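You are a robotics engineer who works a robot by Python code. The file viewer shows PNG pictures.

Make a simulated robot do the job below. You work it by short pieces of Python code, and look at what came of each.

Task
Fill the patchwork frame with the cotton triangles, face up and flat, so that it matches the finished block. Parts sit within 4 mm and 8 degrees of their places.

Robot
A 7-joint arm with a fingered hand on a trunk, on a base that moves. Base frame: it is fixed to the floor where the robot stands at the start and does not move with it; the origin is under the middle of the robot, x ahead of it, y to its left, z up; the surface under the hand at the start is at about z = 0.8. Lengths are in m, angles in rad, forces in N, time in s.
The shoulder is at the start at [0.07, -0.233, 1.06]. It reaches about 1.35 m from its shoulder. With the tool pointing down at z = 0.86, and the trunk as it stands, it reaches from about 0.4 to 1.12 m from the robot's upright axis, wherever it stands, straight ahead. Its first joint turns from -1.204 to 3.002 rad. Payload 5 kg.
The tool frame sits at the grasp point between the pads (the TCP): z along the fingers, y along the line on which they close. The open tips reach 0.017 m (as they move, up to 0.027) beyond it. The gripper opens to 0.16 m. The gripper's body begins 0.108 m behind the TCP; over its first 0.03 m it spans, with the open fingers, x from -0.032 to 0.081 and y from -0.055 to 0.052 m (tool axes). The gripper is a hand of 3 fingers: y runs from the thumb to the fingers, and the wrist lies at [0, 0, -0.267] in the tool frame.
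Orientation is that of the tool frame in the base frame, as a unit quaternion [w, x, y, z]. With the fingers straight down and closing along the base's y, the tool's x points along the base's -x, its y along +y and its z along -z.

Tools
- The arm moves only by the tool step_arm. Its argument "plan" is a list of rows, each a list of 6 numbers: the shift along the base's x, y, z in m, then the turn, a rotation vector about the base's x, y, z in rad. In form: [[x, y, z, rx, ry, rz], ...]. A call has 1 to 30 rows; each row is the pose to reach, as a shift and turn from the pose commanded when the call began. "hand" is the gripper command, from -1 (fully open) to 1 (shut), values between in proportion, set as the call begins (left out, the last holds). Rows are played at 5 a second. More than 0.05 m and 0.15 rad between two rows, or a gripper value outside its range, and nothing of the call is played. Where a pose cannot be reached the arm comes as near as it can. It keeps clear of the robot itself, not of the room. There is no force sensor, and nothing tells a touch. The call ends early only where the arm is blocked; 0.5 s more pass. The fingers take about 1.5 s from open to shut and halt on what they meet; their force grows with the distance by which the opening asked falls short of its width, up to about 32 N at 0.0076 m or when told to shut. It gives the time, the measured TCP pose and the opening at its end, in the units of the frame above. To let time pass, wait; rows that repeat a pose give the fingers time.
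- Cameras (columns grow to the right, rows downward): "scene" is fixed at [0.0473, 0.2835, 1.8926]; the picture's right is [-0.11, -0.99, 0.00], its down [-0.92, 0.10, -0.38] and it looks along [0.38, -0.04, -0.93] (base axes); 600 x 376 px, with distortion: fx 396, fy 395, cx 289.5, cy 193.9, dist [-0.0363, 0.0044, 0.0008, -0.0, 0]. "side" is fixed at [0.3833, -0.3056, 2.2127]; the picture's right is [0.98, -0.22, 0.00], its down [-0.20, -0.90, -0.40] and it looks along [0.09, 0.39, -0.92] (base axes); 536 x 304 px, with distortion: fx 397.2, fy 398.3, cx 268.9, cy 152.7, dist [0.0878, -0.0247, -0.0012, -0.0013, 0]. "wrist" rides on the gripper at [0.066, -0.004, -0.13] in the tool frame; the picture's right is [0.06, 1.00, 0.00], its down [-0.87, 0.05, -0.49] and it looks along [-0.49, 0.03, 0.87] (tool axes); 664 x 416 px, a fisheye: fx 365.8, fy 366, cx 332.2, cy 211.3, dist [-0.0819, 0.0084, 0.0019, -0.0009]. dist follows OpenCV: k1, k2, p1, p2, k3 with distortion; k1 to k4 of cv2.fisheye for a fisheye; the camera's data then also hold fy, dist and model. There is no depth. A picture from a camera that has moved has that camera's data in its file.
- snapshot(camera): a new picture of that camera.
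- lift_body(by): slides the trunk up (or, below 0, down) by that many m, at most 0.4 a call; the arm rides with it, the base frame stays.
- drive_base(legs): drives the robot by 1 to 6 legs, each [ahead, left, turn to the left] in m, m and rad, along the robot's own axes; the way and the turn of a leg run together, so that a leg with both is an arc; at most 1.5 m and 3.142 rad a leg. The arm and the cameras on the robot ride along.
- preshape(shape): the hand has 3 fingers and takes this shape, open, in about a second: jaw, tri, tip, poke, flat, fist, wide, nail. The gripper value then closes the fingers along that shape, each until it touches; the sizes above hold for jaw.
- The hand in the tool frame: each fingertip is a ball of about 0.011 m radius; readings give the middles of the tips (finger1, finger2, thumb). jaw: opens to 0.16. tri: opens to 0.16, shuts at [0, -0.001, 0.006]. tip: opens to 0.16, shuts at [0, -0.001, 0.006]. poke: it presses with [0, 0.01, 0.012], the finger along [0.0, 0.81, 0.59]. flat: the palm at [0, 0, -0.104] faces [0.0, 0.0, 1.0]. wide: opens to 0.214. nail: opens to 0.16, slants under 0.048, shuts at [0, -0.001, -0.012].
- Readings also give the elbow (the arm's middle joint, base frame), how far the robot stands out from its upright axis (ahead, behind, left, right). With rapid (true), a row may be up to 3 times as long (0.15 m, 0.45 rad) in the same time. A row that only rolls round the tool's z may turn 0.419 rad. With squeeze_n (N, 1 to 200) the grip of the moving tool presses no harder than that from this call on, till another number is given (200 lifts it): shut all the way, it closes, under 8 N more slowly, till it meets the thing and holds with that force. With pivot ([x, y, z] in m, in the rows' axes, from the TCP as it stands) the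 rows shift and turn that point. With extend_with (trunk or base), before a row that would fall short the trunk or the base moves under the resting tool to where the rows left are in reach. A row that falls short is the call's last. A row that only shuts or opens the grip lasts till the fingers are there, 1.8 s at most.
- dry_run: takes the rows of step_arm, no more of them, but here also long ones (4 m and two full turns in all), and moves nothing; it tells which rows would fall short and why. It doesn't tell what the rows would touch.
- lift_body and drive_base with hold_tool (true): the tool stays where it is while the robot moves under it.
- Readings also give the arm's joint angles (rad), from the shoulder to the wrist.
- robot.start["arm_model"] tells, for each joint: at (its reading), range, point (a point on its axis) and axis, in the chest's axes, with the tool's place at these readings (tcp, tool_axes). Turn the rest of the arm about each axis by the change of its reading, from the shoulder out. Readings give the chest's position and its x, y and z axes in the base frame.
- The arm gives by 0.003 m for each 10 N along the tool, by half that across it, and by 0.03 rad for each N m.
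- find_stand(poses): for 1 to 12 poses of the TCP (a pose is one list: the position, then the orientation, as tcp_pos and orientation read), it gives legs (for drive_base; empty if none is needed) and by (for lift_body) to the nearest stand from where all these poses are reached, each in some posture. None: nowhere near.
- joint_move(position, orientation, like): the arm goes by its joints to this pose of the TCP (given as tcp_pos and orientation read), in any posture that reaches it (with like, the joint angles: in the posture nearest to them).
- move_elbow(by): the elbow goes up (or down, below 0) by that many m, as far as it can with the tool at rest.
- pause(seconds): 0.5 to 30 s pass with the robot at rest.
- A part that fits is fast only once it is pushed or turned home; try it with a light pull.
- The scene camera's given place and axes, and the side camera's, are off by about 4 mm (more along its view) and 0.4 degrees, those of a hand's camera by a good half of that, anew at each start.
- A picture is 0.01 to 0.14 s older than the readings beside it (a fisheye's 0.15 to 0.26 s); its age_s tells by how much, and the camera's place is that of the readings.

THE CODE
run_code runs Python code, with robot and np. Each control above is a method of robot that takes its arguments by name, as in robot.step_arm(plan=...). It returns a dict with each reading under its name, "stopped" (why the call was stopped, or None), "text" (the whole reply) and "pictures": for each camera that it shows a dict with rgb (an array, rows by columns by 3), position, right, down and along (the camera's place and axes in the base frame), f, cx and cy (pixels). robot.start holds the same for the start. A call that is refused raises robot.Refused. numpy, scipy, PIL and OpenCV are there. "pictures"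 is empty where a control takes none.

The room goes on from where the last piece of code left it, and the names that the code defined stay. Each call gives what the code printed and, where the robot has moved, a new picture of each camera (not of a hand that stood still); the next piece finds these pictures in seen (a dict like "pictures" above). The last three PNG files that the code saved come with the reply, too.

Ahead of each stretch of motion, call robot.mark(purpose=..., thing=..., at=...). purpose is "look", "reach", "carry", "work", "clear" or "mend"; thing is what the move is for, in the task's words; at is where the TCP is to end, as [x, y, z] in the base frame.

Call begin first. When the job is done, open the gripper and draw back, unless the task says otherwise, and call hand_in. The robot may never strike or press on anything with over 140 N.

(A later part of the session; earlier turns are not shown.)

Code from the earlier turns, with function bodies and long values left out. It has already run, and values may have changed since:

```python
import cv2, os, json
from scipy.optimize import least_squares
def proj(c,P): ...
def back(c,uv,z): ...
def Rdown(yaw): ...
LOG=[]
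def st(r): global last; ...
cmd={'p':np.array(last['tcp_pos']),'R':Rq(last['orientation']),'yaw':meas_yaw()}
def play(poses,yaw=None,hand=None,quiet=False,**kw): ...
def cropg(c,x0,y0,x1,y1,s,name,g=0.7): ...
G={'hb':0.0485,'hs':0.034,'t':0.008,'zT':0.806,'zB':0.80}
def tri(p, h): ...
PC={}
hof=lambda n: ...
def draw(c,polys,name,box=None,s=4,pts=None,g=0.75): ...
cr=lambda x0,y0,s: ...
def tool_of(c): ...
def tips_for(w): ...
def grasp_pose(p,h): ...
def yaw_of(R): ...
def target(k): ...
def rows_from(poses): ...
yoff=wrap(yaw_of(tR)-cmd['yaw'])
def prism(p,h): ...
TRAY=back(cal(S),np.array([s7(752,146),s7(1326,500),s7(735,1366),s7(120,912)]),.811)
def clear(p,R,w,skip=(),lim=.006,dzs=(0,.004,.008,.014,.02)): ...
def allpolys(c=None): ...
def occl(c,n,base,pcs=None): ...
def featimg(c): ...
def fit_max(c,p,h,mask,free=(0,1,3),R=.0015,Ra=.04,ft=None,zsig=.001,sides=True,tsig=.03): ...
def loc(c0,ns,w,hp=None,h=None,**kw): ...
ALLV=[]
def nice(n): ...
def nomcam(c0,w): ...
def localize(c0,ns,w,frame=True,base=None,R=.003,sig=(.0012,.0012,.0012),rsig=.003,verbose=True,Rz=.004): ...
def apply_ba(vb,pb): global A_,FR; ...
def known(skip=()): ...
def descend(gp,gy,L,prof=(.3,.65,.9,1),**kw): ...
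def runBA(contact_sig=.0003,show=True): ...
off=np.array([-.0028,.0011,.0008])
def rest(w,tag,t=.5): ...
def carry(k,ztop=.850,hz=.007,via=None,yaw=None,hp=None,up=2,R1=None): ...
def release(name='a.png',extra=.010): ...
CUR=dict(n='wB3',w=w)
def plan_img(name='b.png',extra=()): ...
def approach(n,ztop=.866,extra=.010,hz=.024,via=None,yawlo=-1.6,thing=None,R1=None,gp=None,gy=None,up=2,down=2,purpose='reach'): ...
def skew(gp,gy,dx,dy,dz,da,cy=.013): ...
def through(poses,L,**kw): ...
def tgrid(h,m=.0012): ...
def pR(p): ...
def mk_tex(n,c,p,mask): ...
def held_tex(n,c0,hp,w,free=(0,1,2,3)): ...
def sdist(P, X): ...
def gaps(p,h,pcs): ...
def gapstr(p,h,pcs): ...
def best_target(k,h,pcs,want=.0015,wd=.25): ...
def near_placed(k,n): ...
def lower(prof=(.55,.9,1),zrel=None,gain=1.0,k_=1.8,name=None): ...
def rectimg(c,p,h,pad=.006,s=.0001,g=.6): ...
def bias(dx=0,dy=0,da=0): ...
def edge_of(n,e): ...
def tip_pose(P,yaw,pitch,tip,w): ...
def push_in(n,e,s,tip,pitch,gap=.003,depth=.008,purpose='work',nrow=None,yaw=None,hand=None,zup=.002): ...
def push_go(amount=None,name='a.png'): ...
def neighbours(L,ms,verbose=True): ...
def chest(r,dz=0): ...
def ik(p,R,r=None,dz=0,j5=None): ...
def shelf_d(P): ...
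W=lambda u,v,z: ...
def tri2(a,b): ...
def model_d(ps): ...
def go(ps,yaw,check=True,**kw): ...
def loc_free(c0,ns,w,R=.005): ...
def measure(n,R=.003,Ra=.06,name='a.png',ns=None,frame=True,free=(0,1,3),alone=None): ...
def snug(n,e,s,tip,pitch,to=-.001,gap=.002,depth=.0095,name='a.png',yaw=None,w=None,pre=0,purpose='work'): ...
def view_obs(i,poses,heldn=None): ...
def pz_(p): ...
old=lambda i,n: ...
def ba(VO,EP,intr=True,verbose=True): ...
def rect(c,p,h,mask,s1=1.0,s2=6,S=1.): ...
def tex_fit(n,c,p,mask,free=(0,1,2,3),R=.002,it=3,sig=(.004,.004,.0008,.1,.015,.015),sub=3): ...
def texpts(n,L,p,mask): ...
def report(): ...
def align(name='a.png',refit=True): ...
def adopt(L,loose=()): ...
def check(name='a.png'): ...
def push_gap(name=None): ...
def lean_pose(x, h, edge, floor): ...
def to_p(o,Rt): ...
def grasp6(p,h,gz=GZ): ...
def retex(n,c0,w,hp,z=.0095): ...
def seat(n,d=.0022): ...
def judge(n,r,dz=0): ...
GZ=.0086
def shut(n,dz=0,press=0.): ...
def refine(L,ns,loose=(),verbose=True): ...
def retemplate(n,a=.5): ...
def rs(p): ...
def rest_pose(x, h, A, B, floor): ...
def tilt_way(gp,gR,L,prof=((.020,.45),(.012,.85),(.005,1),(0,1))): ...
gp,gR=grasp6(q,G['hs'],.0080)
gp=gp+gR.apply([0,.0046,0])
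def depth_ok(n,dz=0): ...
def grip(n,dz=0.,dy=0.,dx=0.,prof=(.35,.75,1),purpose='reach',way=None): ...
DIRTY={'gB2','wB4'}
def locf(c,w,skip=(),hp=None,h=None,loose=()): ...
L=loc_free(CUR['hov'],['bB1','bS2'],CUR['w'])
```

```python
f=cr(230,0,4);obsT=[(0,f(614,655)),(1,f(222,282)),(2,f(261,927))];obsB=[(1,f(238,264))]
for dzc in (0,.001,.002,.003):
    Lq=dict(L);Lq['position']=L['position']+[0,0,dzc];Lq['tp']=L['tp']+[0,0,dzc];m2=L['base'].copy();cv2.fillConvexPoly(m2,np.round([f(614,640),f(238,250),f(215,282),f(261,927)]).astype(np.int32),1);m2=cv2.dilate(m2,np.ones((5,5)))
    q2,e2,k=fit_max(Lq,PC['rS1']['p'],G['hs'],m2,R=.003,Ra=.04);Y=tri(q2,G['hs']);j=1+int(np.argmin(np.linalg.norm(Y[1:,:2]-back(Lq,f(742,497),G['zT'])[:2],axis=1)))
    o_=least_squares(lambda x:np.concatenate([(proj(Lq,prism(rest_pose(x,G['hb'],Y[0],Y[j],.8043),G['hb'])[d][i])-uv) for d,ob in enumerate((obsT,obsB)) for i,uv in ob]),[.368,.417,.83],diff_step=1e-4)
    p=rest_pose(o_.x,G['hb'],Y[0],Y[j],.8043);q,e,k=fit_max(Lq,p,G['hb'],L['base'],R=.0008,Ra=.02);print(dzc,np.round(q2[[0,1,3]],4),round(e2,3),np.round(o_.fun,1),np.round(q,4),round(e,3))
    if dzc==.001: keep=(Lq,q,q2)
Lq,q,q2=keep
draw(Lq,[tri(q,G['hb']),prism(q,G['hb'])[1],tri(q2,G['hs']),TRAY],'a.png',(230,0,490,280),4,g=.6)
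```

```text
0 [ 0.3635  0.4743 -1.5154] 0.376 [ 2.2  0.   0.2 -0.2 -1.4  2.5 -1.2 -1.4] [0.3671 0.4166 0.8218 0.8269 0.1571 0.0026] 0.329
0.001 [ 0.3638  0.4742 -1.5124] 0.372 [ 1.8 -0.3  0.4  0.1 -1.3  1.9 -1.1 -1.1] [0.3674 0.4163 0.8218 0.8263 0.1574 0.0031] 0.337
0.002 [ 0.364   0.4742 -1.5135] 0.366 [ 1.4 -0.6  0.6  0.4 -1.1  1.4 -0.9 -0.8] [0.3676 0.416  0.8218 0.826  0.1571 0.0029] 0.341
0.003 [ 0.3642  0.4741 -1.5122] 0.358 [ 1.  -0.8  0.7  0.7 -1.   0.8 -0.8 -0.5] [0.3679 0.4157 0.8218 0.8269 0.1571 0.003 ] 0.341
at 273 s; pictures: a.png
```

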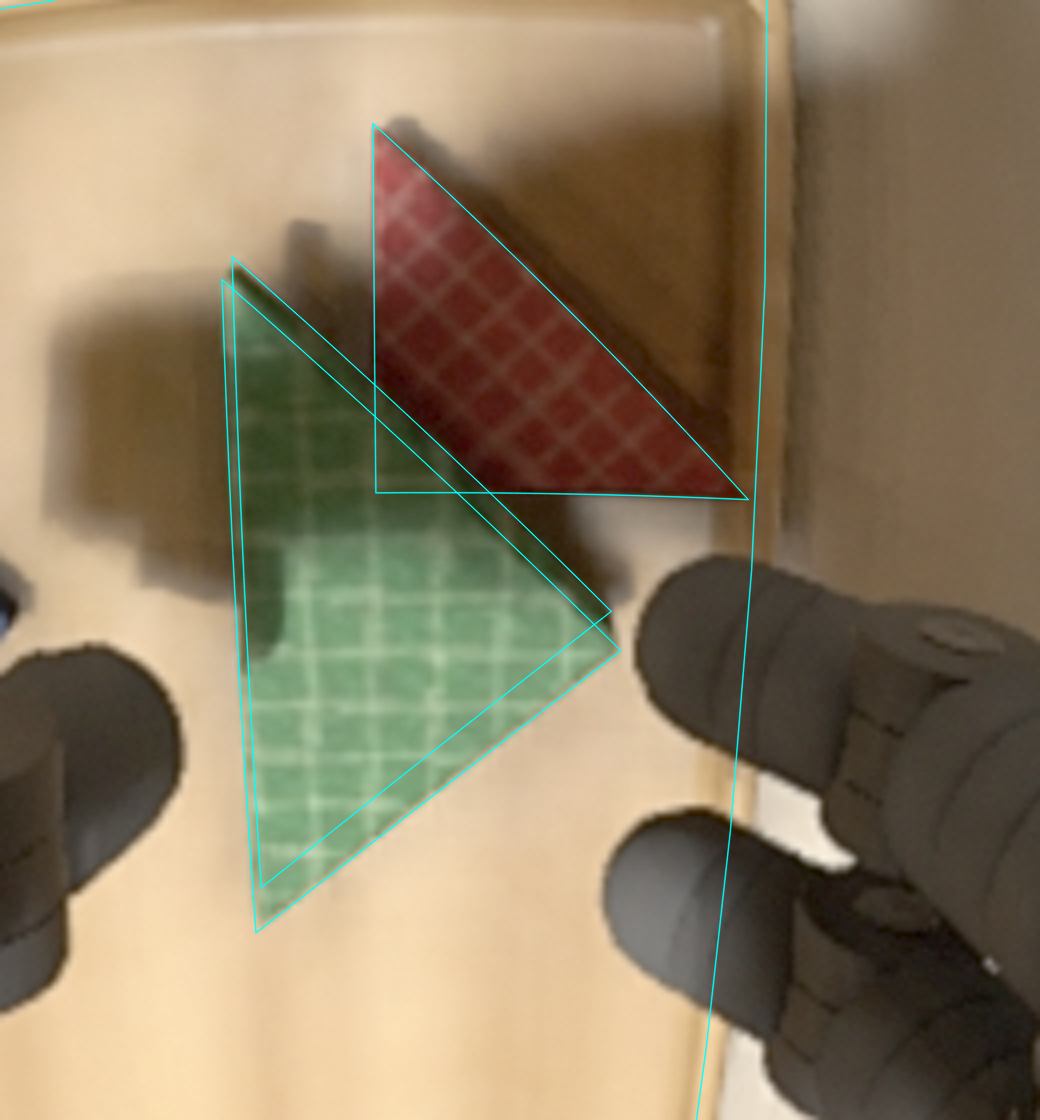

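```python
import inspect
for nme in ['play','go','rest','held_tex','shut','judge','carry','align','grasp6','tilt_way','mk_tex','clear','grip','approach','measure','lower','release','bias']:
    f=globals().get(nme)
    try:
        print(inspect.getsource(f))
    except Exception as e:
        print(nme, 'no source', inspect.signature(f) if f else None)
print(cmd); print({k:(v if not isinstance(v,(dict,np.ndarray)) else '...') for k,v in CUR.items()})
```

```text
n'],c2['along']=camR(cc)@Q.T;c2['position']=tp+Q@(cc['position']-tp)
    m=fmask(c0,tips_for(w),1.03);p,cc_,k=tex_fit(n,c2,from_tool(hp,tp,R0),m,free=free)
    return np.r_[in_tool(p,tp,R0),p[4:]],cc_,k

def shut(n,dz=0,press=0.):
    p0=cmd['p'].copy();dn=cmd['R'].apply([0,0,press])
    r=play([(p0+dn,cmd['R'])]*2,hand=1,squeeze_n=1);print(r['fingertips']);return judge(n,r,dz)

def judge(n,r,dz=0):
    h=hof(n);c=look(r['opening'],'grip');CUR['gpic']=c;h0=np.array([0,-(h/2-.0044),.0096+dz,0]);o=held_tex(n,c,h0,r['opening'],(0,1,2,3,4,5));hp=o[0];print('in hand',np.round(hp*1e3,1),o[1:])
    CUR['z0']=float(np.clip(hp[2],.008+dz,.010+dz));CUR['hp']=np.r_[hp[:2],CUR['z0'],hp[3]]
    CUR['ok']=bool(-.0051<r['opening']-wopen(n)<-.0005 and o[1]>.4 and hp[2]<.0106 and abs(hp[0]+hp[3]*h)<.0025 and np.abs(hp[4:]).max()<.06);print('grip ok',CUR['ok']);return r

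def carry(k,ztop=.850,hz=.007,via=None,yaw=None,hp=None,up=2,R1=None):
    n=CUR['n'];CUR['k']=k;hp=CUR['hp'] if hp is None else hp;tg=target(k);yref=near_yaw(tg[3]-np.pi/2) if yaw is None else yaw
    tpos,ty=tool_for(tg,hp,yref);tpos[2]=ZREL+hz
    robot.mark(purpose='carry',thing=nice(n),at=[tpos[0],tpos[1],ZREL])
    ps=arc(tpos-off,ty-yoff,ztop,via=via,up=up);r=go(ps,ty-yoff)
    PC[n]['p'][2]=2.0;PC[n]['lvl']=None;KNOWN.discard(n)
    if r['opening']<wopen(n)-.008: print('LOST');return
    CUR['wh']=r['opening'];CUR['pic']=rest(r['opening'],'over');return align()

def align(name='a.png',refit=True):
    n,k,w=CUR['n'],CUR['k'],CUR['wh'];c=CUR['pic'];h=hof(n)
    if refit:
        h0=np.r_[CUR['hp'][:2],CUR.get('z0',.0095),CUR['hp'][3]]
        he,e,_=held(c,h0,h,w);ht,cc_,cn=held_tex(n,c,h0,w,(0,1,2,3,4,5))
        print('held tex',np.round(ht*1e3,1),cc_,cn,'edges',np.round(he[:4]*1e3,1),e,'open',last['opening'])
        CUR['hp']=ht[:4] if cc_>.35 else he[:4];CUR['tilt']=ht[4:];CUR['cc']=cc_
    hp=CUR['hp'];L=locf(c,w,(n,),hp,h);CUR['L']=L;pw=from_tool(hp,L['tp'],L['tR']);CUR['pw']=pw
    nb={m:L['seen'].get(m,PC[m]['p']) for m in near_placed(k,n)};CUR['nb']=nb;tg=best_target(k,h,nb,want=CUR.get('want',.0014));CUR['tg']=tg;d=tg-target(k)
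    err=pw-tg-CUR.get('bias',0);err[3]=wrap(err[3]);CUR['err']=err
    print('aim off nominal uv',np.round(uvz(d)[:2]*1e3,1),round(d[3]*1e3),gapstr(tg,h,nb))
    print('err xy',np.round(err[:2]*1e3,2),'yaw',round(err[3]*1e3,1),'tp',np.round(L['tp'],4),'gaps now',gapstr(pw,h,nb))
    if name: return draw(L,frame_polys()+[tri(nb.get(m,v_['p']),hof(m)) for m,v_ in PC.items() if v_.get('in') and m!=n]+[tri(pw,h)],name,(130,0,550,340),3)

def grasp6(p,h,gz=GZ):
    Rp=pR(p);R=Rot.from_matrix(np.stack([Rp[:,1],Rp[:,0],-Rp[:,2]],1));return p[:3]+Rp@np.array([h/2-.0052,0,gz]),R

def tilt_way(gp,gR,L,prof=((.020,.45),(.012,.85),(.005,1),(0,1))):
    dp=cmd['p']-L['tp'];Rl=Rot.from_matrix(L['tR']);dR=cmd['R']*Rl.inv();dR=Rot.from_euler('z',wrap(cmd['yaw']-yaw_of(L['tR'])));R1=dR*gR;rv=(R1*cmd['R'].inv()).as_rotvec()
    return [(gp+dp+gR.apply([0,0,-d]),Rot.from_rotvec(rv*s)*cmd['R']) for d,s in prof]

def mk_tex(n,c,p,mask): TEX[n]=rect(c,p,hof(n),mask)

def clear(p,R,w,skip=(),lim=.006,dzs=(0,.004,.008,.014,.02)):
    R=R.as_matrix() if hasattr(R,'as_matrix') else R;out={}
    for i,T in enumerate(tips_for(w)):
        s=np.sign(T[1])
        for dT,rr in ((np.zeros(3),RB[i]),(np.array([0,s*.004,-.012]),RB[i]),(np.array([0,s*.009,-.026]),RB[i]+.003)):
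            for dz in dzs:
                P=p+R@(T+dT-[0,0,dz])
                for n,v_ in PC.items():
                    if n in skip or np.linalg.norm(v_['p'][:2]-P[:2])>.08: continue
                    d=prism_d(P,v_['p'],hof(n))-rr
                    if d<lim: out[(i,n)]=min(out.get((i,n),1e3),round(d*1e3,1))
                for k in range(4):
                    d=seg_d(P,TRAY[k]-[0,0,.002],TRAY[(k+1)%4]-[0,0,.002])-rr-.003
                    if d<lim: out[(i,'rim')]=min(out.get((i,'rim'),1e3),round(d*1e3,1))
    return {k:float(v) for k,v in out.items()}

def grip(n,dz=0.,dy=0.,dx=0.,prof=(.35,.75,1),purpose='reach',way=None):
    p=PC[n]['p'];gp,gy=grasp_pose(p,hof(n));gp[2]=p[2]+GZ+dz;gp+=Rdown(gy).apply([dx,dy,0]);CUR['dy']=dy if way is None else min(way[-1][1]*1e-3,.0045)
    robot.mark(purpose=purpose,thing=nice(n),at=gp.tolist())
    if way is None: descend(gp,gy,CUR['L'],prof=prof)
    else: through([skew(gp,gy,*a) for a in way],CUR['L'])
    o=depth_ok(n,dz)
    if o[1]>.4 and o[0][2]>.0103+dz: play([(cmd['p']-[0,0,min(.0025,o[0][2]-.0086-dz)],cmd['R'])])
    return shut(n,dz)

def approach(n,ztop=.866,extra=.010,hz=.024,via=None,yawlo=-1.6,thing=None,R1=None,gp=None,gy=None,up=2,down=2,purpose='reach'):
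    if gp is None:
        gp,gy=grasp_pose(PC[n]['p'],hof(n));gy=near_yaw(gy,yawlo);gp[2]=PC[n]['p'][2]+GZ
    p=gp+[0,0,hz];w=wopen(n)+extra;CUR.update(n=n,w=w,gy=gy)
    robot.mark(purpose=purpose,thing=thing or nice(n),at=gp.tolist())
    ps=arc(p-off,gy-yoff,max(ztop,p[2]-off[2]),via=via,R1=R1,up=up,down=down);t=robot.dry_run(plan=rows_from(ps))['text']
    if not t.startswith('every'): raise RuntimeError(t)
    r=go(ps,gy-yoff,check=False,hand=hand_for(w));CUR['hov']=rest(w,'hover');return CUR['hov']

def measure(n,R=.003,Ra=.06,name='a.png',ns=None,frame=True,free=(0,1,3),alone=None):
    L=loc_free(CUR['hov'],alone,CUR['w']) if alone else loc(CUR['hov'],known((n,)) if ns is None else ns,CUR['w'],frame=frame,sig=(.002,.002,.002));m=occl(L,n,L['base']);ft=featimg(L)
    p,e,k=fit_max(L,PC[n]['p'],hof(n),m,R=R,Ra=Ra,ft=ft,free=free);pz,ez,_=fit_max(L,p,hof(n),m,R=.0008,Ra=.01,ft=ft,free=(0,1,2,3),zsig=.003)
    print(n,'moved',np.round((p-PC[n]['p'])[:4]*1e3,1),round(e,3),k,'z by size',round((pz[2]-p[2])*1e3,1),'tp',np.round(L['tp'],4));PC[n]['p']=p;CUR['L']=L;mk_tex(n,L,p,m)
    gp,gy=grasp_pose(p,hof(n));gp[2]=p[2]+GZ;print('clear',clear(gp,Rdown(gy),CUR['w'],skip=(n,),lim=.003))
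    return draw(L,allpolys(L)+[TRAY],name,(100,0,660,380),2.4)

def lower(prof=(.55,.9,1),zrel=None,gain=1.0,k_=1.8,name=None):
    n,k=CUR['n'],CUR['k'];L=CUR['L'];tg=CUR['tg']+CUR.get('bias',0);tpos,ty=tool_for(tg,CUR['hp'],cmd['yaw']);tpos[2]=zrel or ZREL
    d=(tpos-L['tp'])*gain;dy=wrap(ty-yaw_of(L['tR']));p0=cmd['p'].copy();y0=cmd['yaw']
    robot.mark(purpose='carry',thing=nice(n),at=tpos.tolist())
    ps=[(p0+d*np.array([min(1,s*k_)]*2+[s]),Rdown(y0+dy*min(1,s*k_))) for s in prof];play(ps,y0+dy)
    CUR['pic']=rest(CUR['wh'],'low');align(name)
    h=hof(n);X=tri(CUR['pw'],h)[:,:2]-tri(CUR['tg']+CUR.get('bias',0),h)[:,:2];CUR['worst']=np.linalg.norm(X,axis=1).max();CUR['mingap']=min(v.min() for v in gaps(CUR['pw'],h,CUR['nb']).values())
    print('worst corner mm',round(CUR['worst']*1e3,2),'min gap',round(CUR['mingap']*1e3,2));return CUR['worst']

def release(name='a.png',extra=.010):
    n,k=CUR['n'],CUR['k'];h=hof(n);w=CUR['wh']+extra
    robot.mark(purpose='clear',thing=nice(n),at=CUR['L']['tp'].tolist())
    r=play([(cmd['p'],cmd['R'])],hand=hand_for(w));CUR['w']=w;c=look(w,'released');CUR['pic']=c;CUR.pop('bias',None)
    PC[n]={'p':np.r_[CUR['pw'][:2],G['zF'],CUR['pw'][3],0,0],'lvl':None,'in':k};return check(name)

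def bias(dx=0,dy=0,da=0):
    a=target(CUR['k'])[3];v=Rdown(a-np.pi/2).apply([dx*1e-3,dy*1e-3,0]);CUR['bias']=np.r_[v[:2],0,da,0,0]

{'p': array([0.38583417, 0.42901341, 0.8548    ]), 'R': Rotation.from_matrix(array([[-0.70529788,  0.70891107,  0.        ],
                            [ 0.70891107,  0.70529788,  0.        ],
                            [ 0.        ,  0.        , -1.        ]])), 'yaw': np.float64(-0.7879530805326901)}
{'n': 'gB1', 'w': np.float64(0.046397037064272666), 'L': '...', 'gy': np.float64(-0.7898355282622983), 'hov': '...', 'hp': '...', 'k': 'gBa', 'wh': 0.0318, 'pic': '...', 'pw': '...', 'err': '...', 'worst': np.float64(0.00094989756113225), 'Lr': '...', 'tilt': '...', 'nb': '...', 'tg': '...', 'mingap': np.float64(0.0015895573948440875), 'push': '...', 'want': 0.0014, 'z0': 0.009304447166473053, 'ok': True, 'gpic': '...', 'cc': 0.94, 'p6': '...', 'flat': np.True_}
at 273 s; pictures: none, as the robot has not moved
```

```python
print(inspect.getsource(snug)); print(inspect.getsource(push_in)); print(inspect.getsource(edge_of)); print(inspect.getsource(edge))
Lq=dict(L);Lq['position']=L['position']+[0,0,.002];Lq['tp']=L['tp']+[0,0,.002]
ft=featimg(Lq)
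q,e,k=fit_max(Lq,np.array([0.3676,0.416,0.8218,0.826,0.157,0.003]),G['hb'],L['base'],R=.0008,Ra=.01,ft=ft,free=(0,1,3));print(q,e,k)
PC['gB1']['p']=q
m2=occl(Lq,'rS1',L['base']);q2,e,k=fit_max(Lq,q2,G['hs'],m2,R=.0012,Ra=.02,ft=ft);print(q2,e,k);PC['rS1']['p']=q2
print('bottom',prism(q,G['hb'])[1][:,2])
gp,gR=grasp6(q,G['hb'],.008);print(gp,gR.as_matrix(),clear(gp,gR,CUR['w'],skip=('gB1',)))
draw(Lq,allpolys(Lq)+[TRAY],'a.png',(100,0,660,380),2.4);plan_img()
```

```text
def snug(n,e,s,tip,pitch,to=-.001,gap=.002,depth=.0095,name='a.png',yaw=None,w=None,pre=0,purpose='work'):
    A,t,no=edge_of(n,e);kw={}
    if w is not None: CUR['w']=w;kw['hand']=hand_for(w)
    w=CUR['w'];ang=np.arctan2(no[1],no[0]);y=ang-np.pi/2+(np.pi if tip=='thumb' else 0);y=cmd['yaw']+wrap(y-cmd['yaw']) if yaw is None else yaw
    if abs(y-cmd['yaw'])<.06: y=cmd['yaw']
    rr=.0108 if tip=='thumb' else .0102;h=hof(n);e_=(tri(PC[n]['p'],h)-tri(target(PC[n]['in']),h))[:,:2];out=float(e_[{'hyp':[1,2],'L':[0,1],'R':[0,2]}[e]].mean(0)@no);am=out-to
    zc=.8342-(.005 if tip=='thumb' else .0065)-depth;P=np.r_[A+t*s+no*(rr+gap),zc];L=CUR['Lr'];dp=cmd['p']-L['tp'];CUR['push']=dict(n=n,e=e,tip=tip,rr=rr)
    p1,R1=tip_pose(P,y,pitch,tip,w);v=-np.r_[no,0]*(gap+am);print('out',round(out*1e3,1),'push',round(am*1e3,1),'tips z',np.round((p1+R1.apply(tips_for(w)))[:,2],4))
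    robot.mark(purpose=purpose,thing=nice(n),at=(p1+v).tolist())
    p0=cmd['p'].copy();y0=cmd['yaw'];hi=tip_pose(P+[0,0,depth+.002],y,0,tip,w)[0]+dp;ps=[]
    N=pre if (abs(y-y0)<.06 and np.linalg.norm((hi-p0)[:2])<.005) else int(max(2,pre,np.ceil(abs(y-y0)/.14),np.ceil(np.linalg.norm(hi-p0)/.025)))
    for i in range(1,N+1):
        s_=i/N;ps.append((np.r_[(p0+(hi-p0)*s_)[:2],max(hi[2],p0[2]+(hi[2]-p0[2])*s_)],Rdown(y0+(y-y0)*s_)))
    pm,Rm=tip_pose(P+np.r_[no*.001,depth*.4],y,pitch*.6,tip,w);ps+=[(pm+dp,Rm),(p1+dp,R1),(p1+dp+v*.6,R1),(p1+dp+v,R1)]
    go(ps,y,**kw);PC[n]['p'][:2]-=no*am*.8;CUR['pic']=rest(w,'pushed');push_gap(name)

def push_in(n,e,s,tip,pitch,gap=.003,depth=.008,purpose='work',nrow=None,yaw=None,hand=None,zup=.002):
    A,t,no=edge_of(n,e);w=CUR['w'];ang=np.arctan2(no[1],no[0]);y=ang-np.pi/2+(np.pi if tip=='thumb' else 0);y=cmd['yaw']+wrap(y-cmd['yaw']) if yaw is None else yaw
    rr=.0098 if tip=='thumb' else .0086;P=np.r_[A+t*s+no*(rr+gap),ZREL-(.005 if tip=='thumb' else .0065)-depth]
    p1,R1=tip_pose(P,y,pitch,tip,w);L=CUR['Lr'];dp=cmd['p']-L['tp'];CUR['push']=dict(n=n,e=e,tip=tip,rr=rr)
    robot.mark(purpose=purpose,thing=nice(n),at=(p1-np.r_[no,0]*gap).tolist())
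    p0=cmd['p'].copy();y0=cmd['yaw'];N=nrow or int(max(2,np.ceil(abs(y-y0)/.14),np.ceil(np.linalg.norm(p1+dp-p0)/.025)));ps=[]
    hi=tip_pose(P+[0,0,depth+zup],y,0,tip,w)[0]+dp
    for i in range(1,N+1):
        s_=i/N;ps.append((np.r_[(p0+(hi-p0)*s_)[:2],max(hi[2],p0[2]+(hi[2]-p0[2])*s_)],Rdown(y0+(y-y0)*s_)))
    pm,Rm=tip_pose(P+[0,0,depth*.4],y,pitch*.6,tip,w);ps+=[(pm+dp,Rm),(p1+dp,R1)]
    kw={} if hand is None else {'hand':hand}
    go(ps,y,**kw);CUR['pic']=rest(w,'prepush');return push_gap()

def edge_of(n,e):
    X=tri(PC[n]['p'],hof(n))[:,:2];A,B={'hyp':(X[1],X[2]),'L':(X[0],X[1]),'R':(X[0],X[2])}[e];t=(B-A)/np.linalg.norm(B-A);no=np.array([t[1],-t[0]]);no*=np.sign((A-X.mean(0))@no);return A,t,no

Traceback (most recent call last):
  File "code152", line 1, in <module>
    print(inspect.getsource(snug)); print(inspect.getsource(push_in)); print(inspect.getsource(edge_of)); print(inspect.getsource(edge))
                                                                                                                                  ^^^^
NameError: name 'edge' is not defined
at 273 s; pictures: none, as the robot has not moved
```

```python
Lq=dict(L);Lq['position']=L['position']+[0,0,.002];Lq['tp']=L['tp']+[0,0,.002]
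ft=featimg(Lq)
q,e,k=fit_max(Lq,np.array([0.3676,0.416,0.8218,0.826,0.157,0.003]),G['hb'],L['base'],R=.0008,Ra=.01,ft=ft,free=(0,1,3));print(q,e,k)
PC['gB1']['p']=q
m2=occl(Lq,'rS1',L['base']);q2,e,k=fit_max(Lq,q2,G['hs'],m2,R=.0012,Ra=.02,ft=ft);print(q2,e,k);PC['rS1']['p']=q2
print('bottom',prism(q,G['hb'])[1][:,2],Lq['tp'],cmd['p']+off)
gp,gR=grasp6(q,G['hb'],.008);print(gp,gR.as_matrix(),clear(gp,gR,CUR['w'],skip=('gB1',)))
print(gp+gR.apply(tips_for(CUR['w'])))
draw(Lq,allpolys(Lq)+[TRAY],'a.png',(100,0,660,380),2.4);plan_img()
```

```text
[0.36763046 0.41601547 0.8218     0.8263473  0.157      0.003     ] 0.3414206153092181 [124, 88, 62]
[ 0.36394798  0.47415205  0.81440434 -1.51239612  0.          0.        ] 0.36403369647347006 [30, 61, 30]
bottom [0.81167713 0.8193092  0.80433127] [0.38303417 0.43011341 0.85762092] [0.38303417 0.43011341 0.8556    ]
[0.38126668 0.42897725 0.82964556] [[-0.72625652  0.6773908  -0.11701784]
 [ 0.66940601  0.73561727  0.103744  ]
 [ 0.15635558 -0.00298769 -0.98769631]] {(0, 'rS1'): 1.3, (1, 'rim'): 5.4, (2, 'bB1'): 5.6}
[[0.39243928 0.46448189 0.82547018]
 [0.41422698 0.44439971 0.82077952]
 [0.35683844 0.40360333 0.82481224]]
at 273 s; pictures: a.png, b.png
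```

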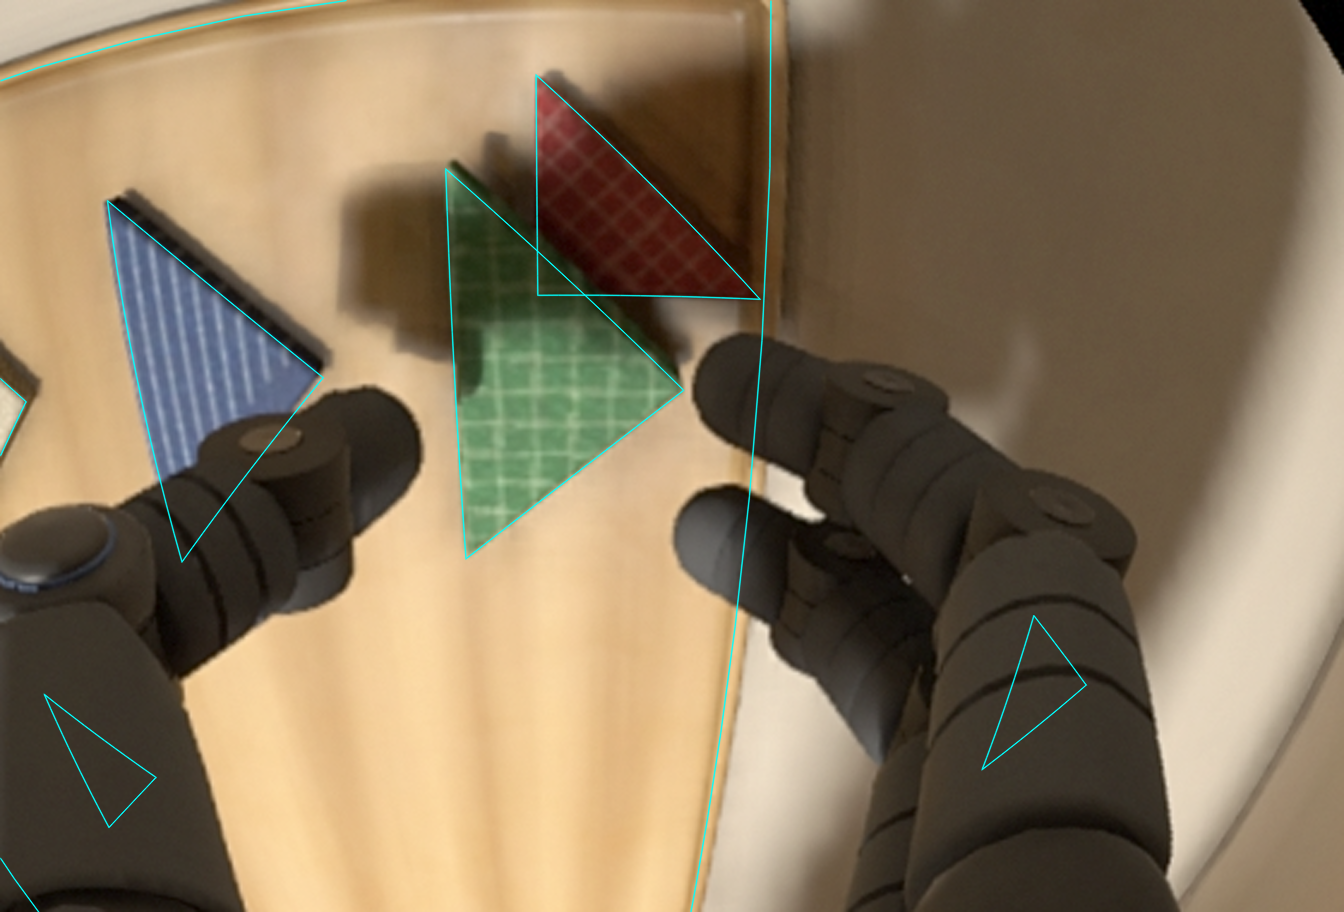

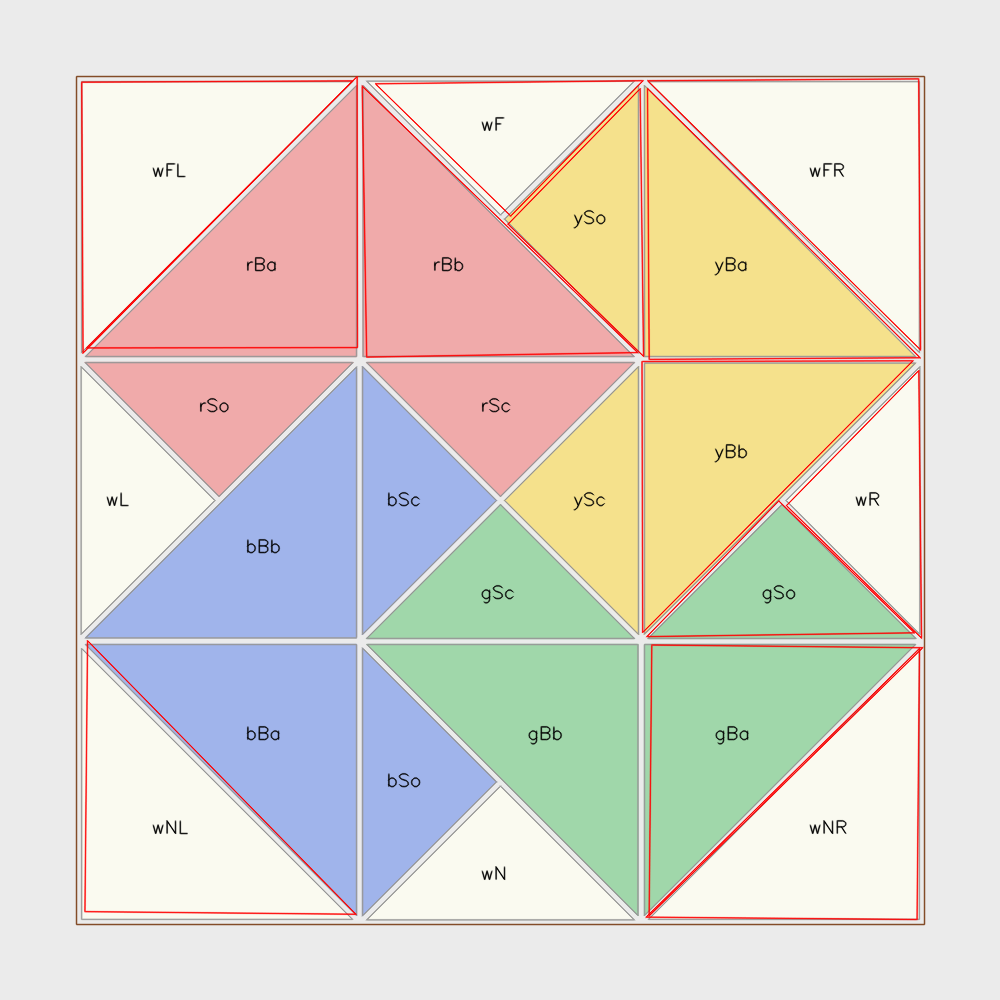

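```python
mk_tex('gB1',Lq,q,L['base']);CUR['L']=Lq;CUR['dy']=0
ps=tilt_way(gp,gR,Lq);t=robot.dry_run(plan=rows_from(ps))['text'];print(t)
if t.startswith('every'):
    robot.mark(purpose='reach',thing=nice('gB1'),at=gp.tolist())
    play(ps,yaw_of(ps[-1][1].as_matrix()));print(cmd['yaw'])
    c=rest(CUR['w'],'down');h=G['hb'];o=held_tex('gB1',c,np.array([0,-(h/2-.0052),.0096,0]),CUR['w'],(0,1,2,3,4,5));print(np.round(o[0]*1e3,1),o[1:])
```

```text
every row is in reach
fingertips at the last pose, as now bent (base frame): [[0.393, 0.464, 0.824], [0.415, 0.444, 0.819], [0.358, 0.403, 0.824]]
t 273.8 stopped None tcp [0.3831, 0.4289, 0.8318] q [-0.074, 0.364, 0.928, 0.027] open 0.0448 elbow uvz [0.4536 0.4501 1.3009] J [1.44, 0.501, -1.798, 1.792, -1.161, -0.136, 2.871]
-0.7423315572852558
[ -1.  -18.4   9.9  -0.2  -5.   -3.7] (0.9, 16512)
at 275 s; pictures: scene, wrist, side
```

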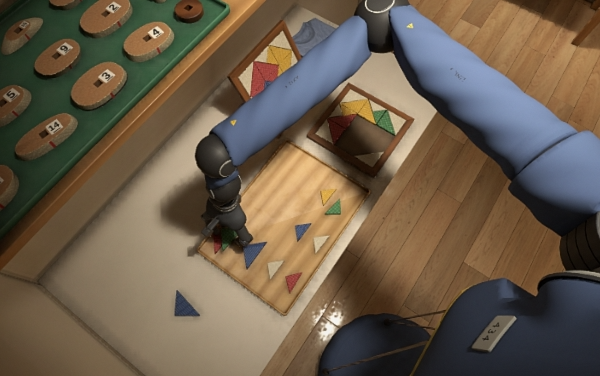

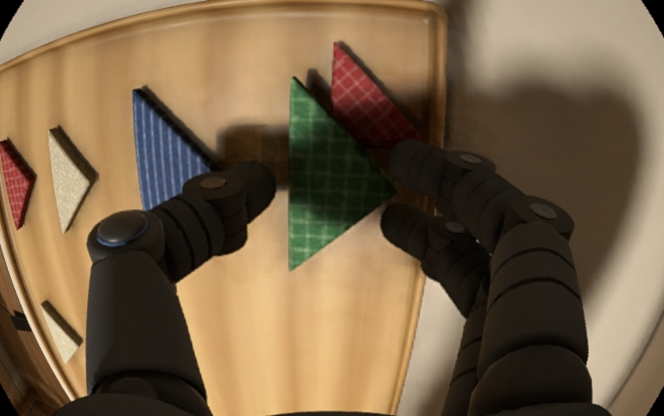

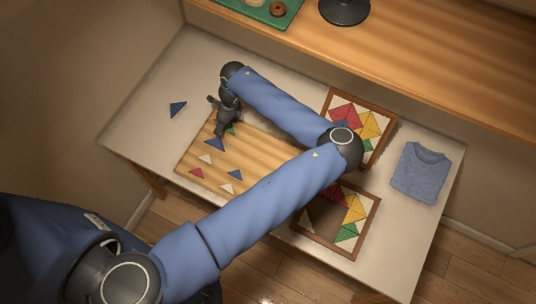

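```python
print(cmd['p'],last['tcp_pos'],last['fingertips'],last['opening']); print(ps)
for c_ in ALLV[-8:]: print(c_['tag'],np.round(c_['cmd'][0],4),np.round(tool_of(c_)[0],4))
```

```text
[0.38406668 0.42787725 0.82682464] [0.3832, 0.4288, 0.8316] [[0.0149, 0.0345, 0.0058], [-0.0142, 0.0344, 0.007], [0.0003, -0.0353, 0.0053]] 0.0445
[(array([0.38640704, 0.42580237, 0.84657856]), Rotation.from_matrix(array([[-0.71775623,  0.69432492, -0.05233446],
                            [ 0.6927087 ,  0.7196582 ,  0.04739963],
                            [ 0.07057367, -0.00223115, -0.99750408]]))), (array([0.38547089, 0.42663232, 0.83867699]), Rotation.from_matrix(array([[-0.72545497,  0.68104745, -0.09944576],
                            [ 0.67528762,  0.73223315,  0.08843777],
                            [ 0.1330478 , -0.00299687, -0.99110509]]))), (array([0.38465177, 0.42735853, 0.83176312]), Rotation.from_matrix(array([[-0.72751535,  0.67600484, -0.11721292],
                            [ 0.66803769,  0.73689112,  0.10352354],
                            [ 0.15635558, -0.00298769, -0.98769631]]))), (array([0.38406668, 0.42787725, 0.82682464]), Rotation.from_matrix(array([[-0.72751535,  0.67600484, -0.11721292],
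                            [ 0.66803769,  0.73689112,  0.10352354],
                            [ 0.15635558, -0.00298769, -0.98769631]])))]
down [0.2867 0.7309 0.8119] [0.2848 0.732  0.8168]
grip [0.2867 0.7309 0.8119] [0.2834 0.7322 0.8172]
over [ 0.7071 -0.0805  0.8412] [ 0.7073 -0.0793  0.8428]
low [ 0.7048 -0.079   0.8342] [ 0.7018 -0.0802  0.8358]
released [ 0.7048 -0.079   0.8342] [ 0.7018 -0.0802  0.8358]
pushed [ 0.6782 -0.03    0.8247] [ 0.6758 -0.0301  0.8246]
hover [0.3858 0.429  0.8548] [0.3843 0.4301 0.8564]
down [0.3841 0.4279 0.8268] [0.3825 0.429  0.829 ]
at 275 s; pictures: none, as the robot has not moved
```

```python
print([ (r['fingertips'],r['tcp_pos']) for r in LOG[-4:]])
r=shut('gB1')
```

```text
[([[0.0138, 0.034, 0.0071], [-0.0142, 0.0344, 0.007], [0.0003, -0.0353, 0.0053]], [0.3851, 0.4312, 0.8582]), ([[0.0138, 0.034, 0.0071], [-0.0142, 0.0344, 0.007], [0.0003, -0.0353, 0.0053]], [0.3851, 0.4313, 0.8583]), ([[0.0149, 0.0345, 0.0058], [-0.0142, 0.0344, 0.007], [0.0003, -0.0353, 0.0053]], [0.3831, 0.4289, 0.8318]), ([[0.0149, 0.0345, 0.0058], [-0.0142, 0.0344, 0.007], [0.0003, -0.0353, 0.0053]], [0.3832, 0.4288, 0.8316])]
t 275.8 stopped None tcp [0.3823, 0.4279, 0.8298] q [-0.075, 0.362, 0.929, 0.027] open 0.0317 elbow uvz [0.4566 0.4494 1.3043] J [1.438, 0.501, -1.798, 1.794, -1.159, -0.138, 2.871]
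[[0.0152, 0.0272, 0.0062], [-0.0148, 0.0264, 0.006], [0.0007, -0.028, 0.0049]]
in hand [ -0.5 -19.7   9.5   5.7 -15.9   2.9] (0.9, 15593)
grip ok True
at 276 s; pictures: scene, wrist, side
```

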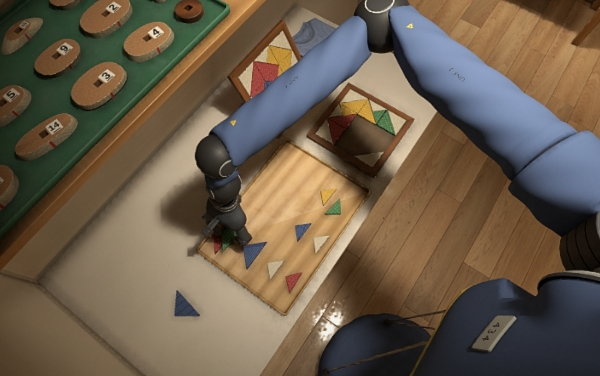

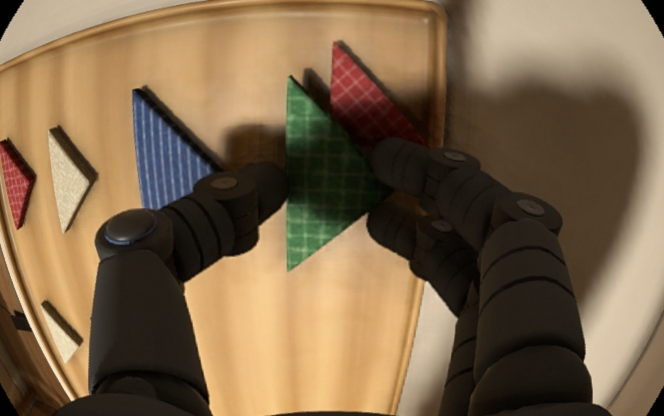

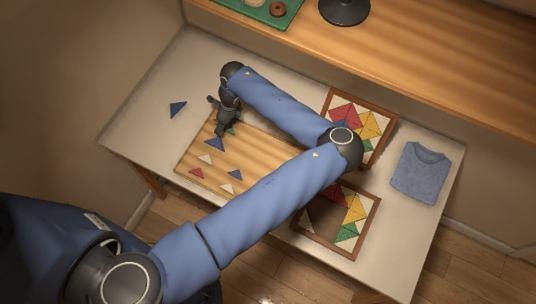

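```python
CUR['want']=.0014
carry('gBb',ztop=.856,yaw=np.radians(-86),hz=.008);None
```

```text
t 280.1 stopped None tcp [0.6744, -0.0526, 0.8428] q [0.003, 0.681, 0.732, 0.0] open 0.031 elbow uvz [0.7679 0.0601 1.3244] J [1.073, 1.408, -1.41, 2.025, -1.311, -0.223, 2.948]
held tex [ -0.2 -18.    9.9   0.2  -0.7  17.2] 0.9 15442 edges [  0.4 -18.    9.5   2. ] 0.34 open 0.031
refined [-0.2  0.1 -0.1 -1.2 -1.4  0.4] rBb:[ 0.2 -0.2],-2 yBa:[0.3 0.3],2 yBb:[0. 0.],0 wNR:[ 0.2 -0.4],5 ySo:[ 0.1 -0.2],-3 wFR:[ 0.1 -0.1],0
aim off nominal uv [0. 0.] 0 {'rim': [2.3, 70.0], 'yBb': [3.3, 3.3], 'gSo': [3.0, 3.0], 'wNR': [2.7, 2.7], 'gBa': [2.8, 2.8]}
err xy [ 1.95 -1.36] yaw -5.1 tp [ 0.6745 -0.0531  0.8413] gaps now {'rim': [2.3, 69.1], 'yBb': [3.0, 3.3], 'gSo': [1.9, 1.9], 'wNR': [0.9, 1.0], 'gBa': [0.6, 0.6]}
at 281 s; pictures: scene, wrist, side, a.png
```

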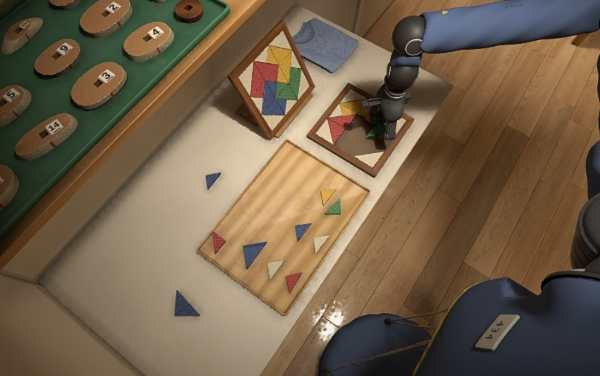

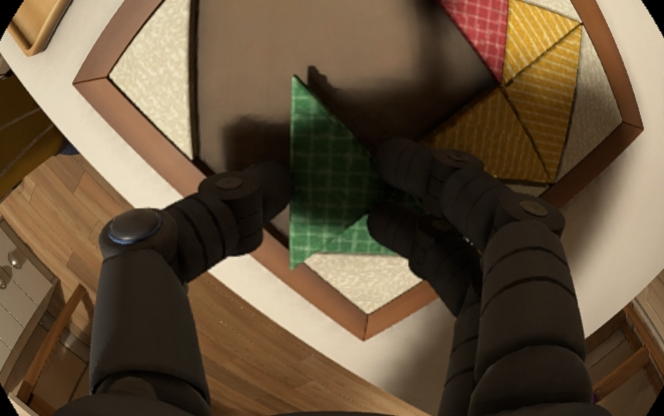

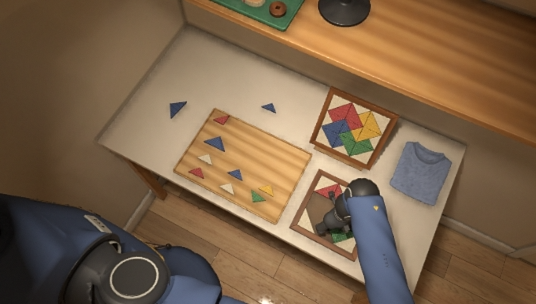

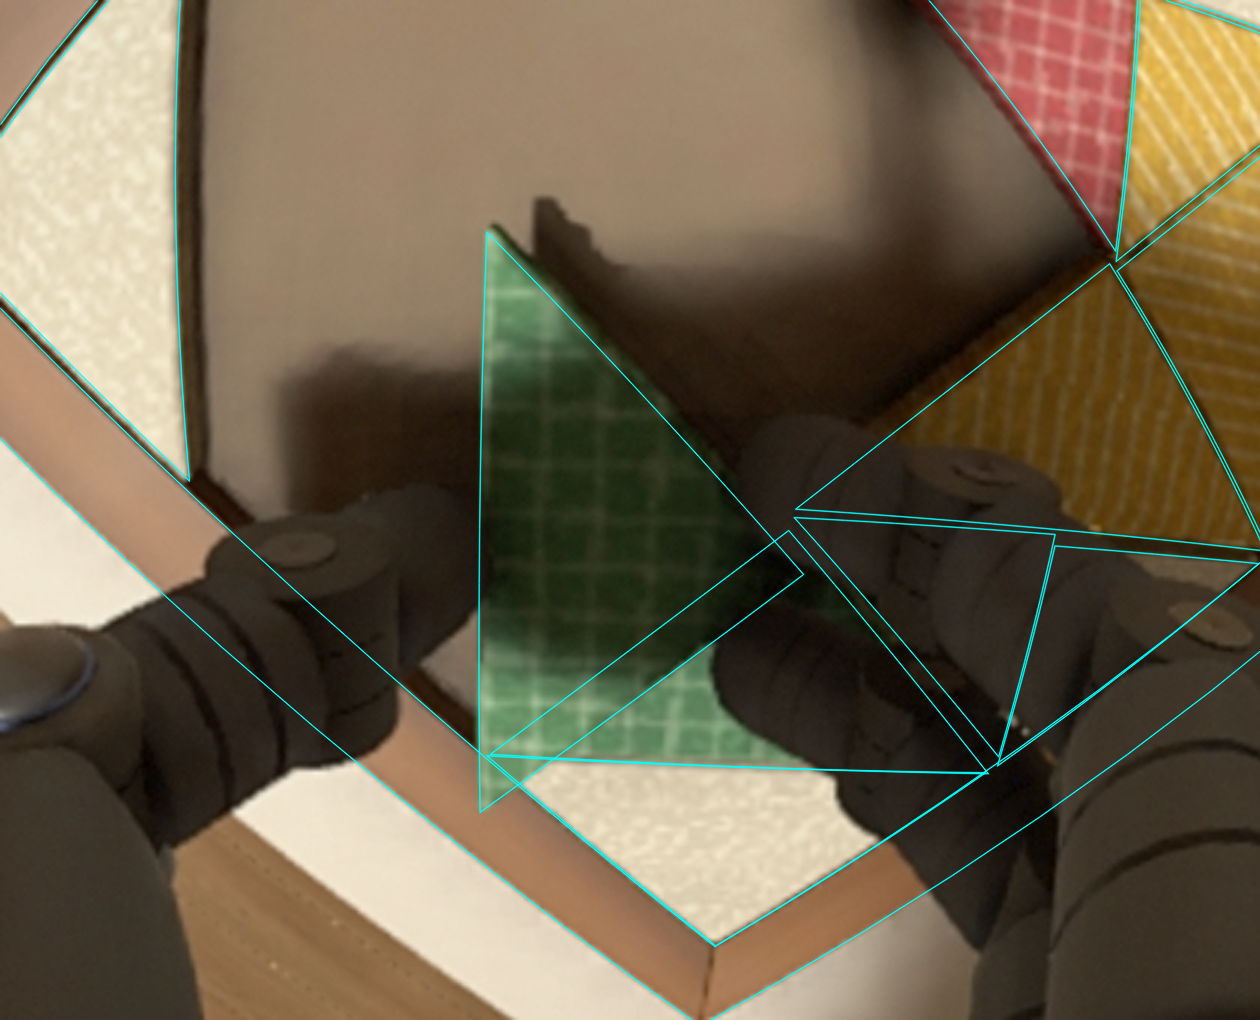

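```python
bias(-.3,1.1);lower(gain=.9)
if CUR['mingap']>.0007 and CUR['worst']<.0015: release()
```

```text
t 281.4 stopped None tcp [0.6745, -0.052, 0.8372] q [0.004, 0.681, 0.733, -0.002] open 0.031 elbow uvz [0.7699 0.064  1.3221] J [1.065, 1.403, -1.414, 2.018, -1.3, -0.23, 2.946]
held tex [ -0.2 -18.    9.8   0.1   1.1  16.7] 0.9 15432 edges [  0.5 -18.    9.5   1.7] 0.309 open 0.031
refined [-0.2  0.  -0.1 -0.7 -1.   0.4] rBb:[ 0.1 -0.1],-3 yBa:[0.3 0.3],2 yBb:[ 0. -0.],0 wNR:[-0. -0.],-2 ySo:[ 0.1 -0.2],-2 gBa:[-0.6  0.6],8 wFR:[ 0.1 -0. ],-1
aim off nominal uv [0. 0.] 0 {'rim': [2.3, 70.0], 'yBb': [3.3, 3.3], 'gSo': [3.0, 3.0], 'wNR': [2.7, 2.7], 'gBa': [2.8, 2.8]}
err xy [0.58 0.  ] yaw -4.8 tp [ 0.6742 -0.052   0.8349] gaps now {'rim': [3.1, 70.1], 'yBb': [2.2, 2.3], 'gSo': [1.3, 1.3], 'wNR': [2.0, 2.0], 'gBa': [1.5, 1.8]}
worst corner mm 0.81 min gap 1.35
t 283.2 stopped None tcp [0.6745, -0.0519, 0.8373] q [0.004, 0.681, 0.733, -0.002] open 0.0415 elbow uvz [0.7699 0.064  1.3221] J [1.065, 1.403, -1.414, 2.018, -1.3, -0.23, 2.946]
refined [-0.2  0.  -0.1 -0.4 -0.8  0.3] rBb:[ 0.2 -0.1],-3 yBa:[0.3 0.3],2 yBb:[0.  0.1],-3 wNR:[0. 0.],-2 ySo:[ 0.1 -0.2],-2 gBa:[-0.5  0.6],6 wFR:[ 0.1 -0. ],-1
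tex 0.9 edges-tex [0.1 0.8 1.9] 0.32 corner heights [-1.  -1.6 -0.6] 0.9 FLAT
placed gBb err uv [0.9 0.6] 5.4 slide in tool axes [ 0.09 -0.63] 10.1 gaps {'rim': [3.0, 70.4], 'yBb': [2.3, 2.3], 'gSo': [1.9, 1.9], 'wNR': [2.1, 2.1], 'gBa': [1.2, 1.5]}
at 283 s; pictures: scene, wrist, side, a.png
```

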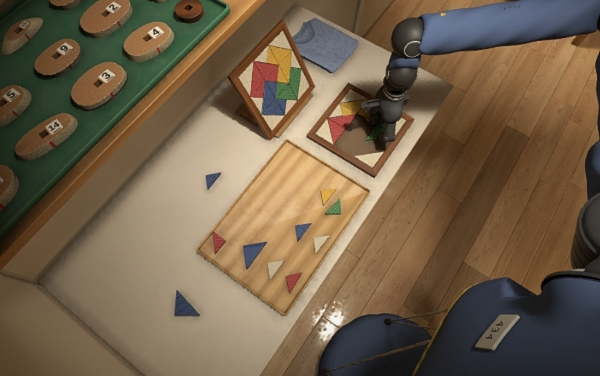

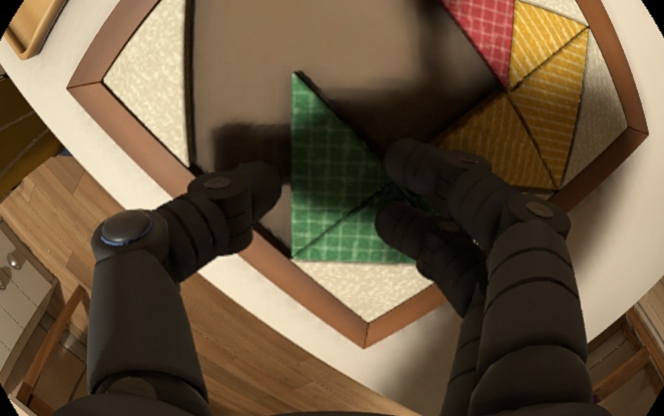

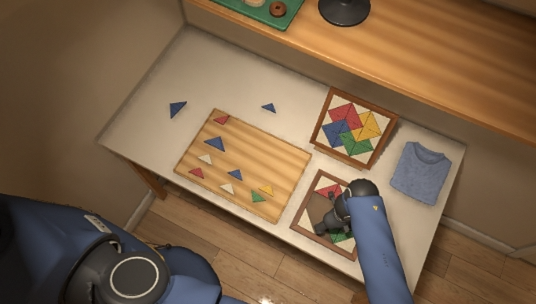

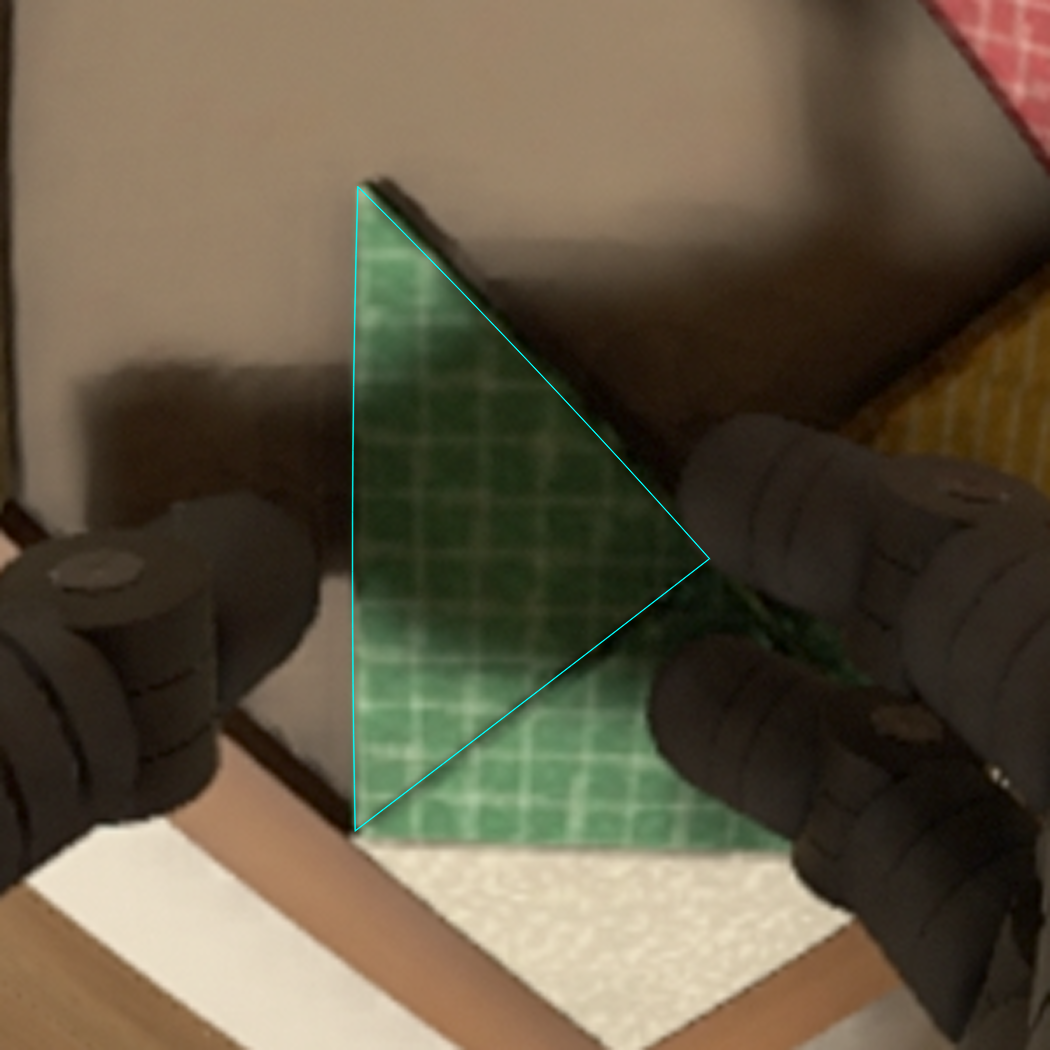

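```python
retemplate('gB1');report()
p1=cmd['p']+[0,0,.022]
robot.mark(purpose='clear',thing=nice('gB1'),at=(p1+off).tolist())
play([(cmd['p']+[0,0,.010],cmd['R']),(p1,cmd['R'])])
gp,gy=grasp_pose(PC['wS1']['p'],hof('wS1'))
robot.mark(purpose='reach',thing=nice('wS1'),at=[gp[0],gp[1],.823])
r=robot.lift_body(by=.17,hold_tool=True);st(r);print(r['text'])
c=rest(CUR['w'],'lifted');L=locf(c,CUR['w']);print(L['tp'],cmd['p'],L['tp']-cmd['p'],off,yaw_of(L['tR'])-cmd['yaw'],yoff)
```

```text
rBb [0.5 0.2] 1.0; yBa [ 1.1 -0.4] 0.4; yBb [-0.6  0.5] 0.1; gBb [0.6 0.9] 0.3; gSo [-0.5  0.9] 0.8; wNR [ 0.1 -0. ] -0.3; ySo [ 0.9 -1. ] 0.7; wF [ 2.3 -0.3] 0.7; wR [ 0.1 -1.1] 0.6; gBa [ 0.8 -0.3] -0.2; wFR [0.  0.5] 0.4; wFL [ 0.1 -0. ] 0.3; wNL [1.  1.7] -0.6; rBa [0.2 2.2] 0.1; 
t 283.9 stopped None tcp [0.6754, -0.051, 0.8595] q [0.003, 0.681, 0.733, 0.0] open 0.0417 elbow uvz [0.773  0.0592 1.3269] J [1.086, 1.415, -1.389, 2.039, -1.34, -0.209, 2.962]
t 286.9 stopped None tcp [0.6759, -0.0516, 0.8583] q [0.0, 0.681, 0.732, 0.0] open 0.0417 elbow uvz [0.7495 0.1003 1.4371] J [0.96, 1.302, -1.569, 1.845, -1.031, -0.309, 2.824]
time_s: 286.9
tcp_pos: [0.6759, -0.0516, 0.8583]
orientation: [0.0, 0.681, 0.732, 0.0]
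opening: 0.0417
shape: jaw
fingertips: [[0.0149, 0.0311, 0.0066], [-0.0155, 0.0305, 0.0064], [0.0001, -0.0321, 0.0045]]
joint angles: [0.96, 1.302, -1.569, 1.845, -1.031, -0.309, 2.824]
elbow: [0.6329, -0.4138, 1.4371]
trunk travel left (down, up): [-0.939, 0.001]
robot x, y, heading: [-0.0914, -0.0874, 0.863]
stands out: [0.607, 0.28, 0.28, 0.856]
chest position: [-0.0831, -0.0928, 1.5456]
chest axes: [[0.6468, 0.7626, -0.0027], [-0.7626, 0.6468, 0.0059], [0.0063, -0.0018, 1.0]]
refined [-0.3 -0.  -0.2 -0.5 -1.5  0.4] rBb:[ 0.1 -0.2],0 yBa:[0.2 0.2],1 yBb:[ 0.1 -0. ],1 gBb:[-0. -0.],-1 wNR:[ 0. -0.],-1 ySo:[ 0.1 -0.1],-3 gBa:[-0. -0.],0 wFR:[ 0.1 -0.1],-1
[ 0.67516959 -0.05126911  0.85672448] [ 0.67623762 -0.05147945  0.85664663] [-0.00106802  0.00021034  0.00007785] [-0.0028  0.0011  0.0008] -0.005542595807975781 -0.0018824477296082165
at 287 s; pictures: scene, wrist, side
```

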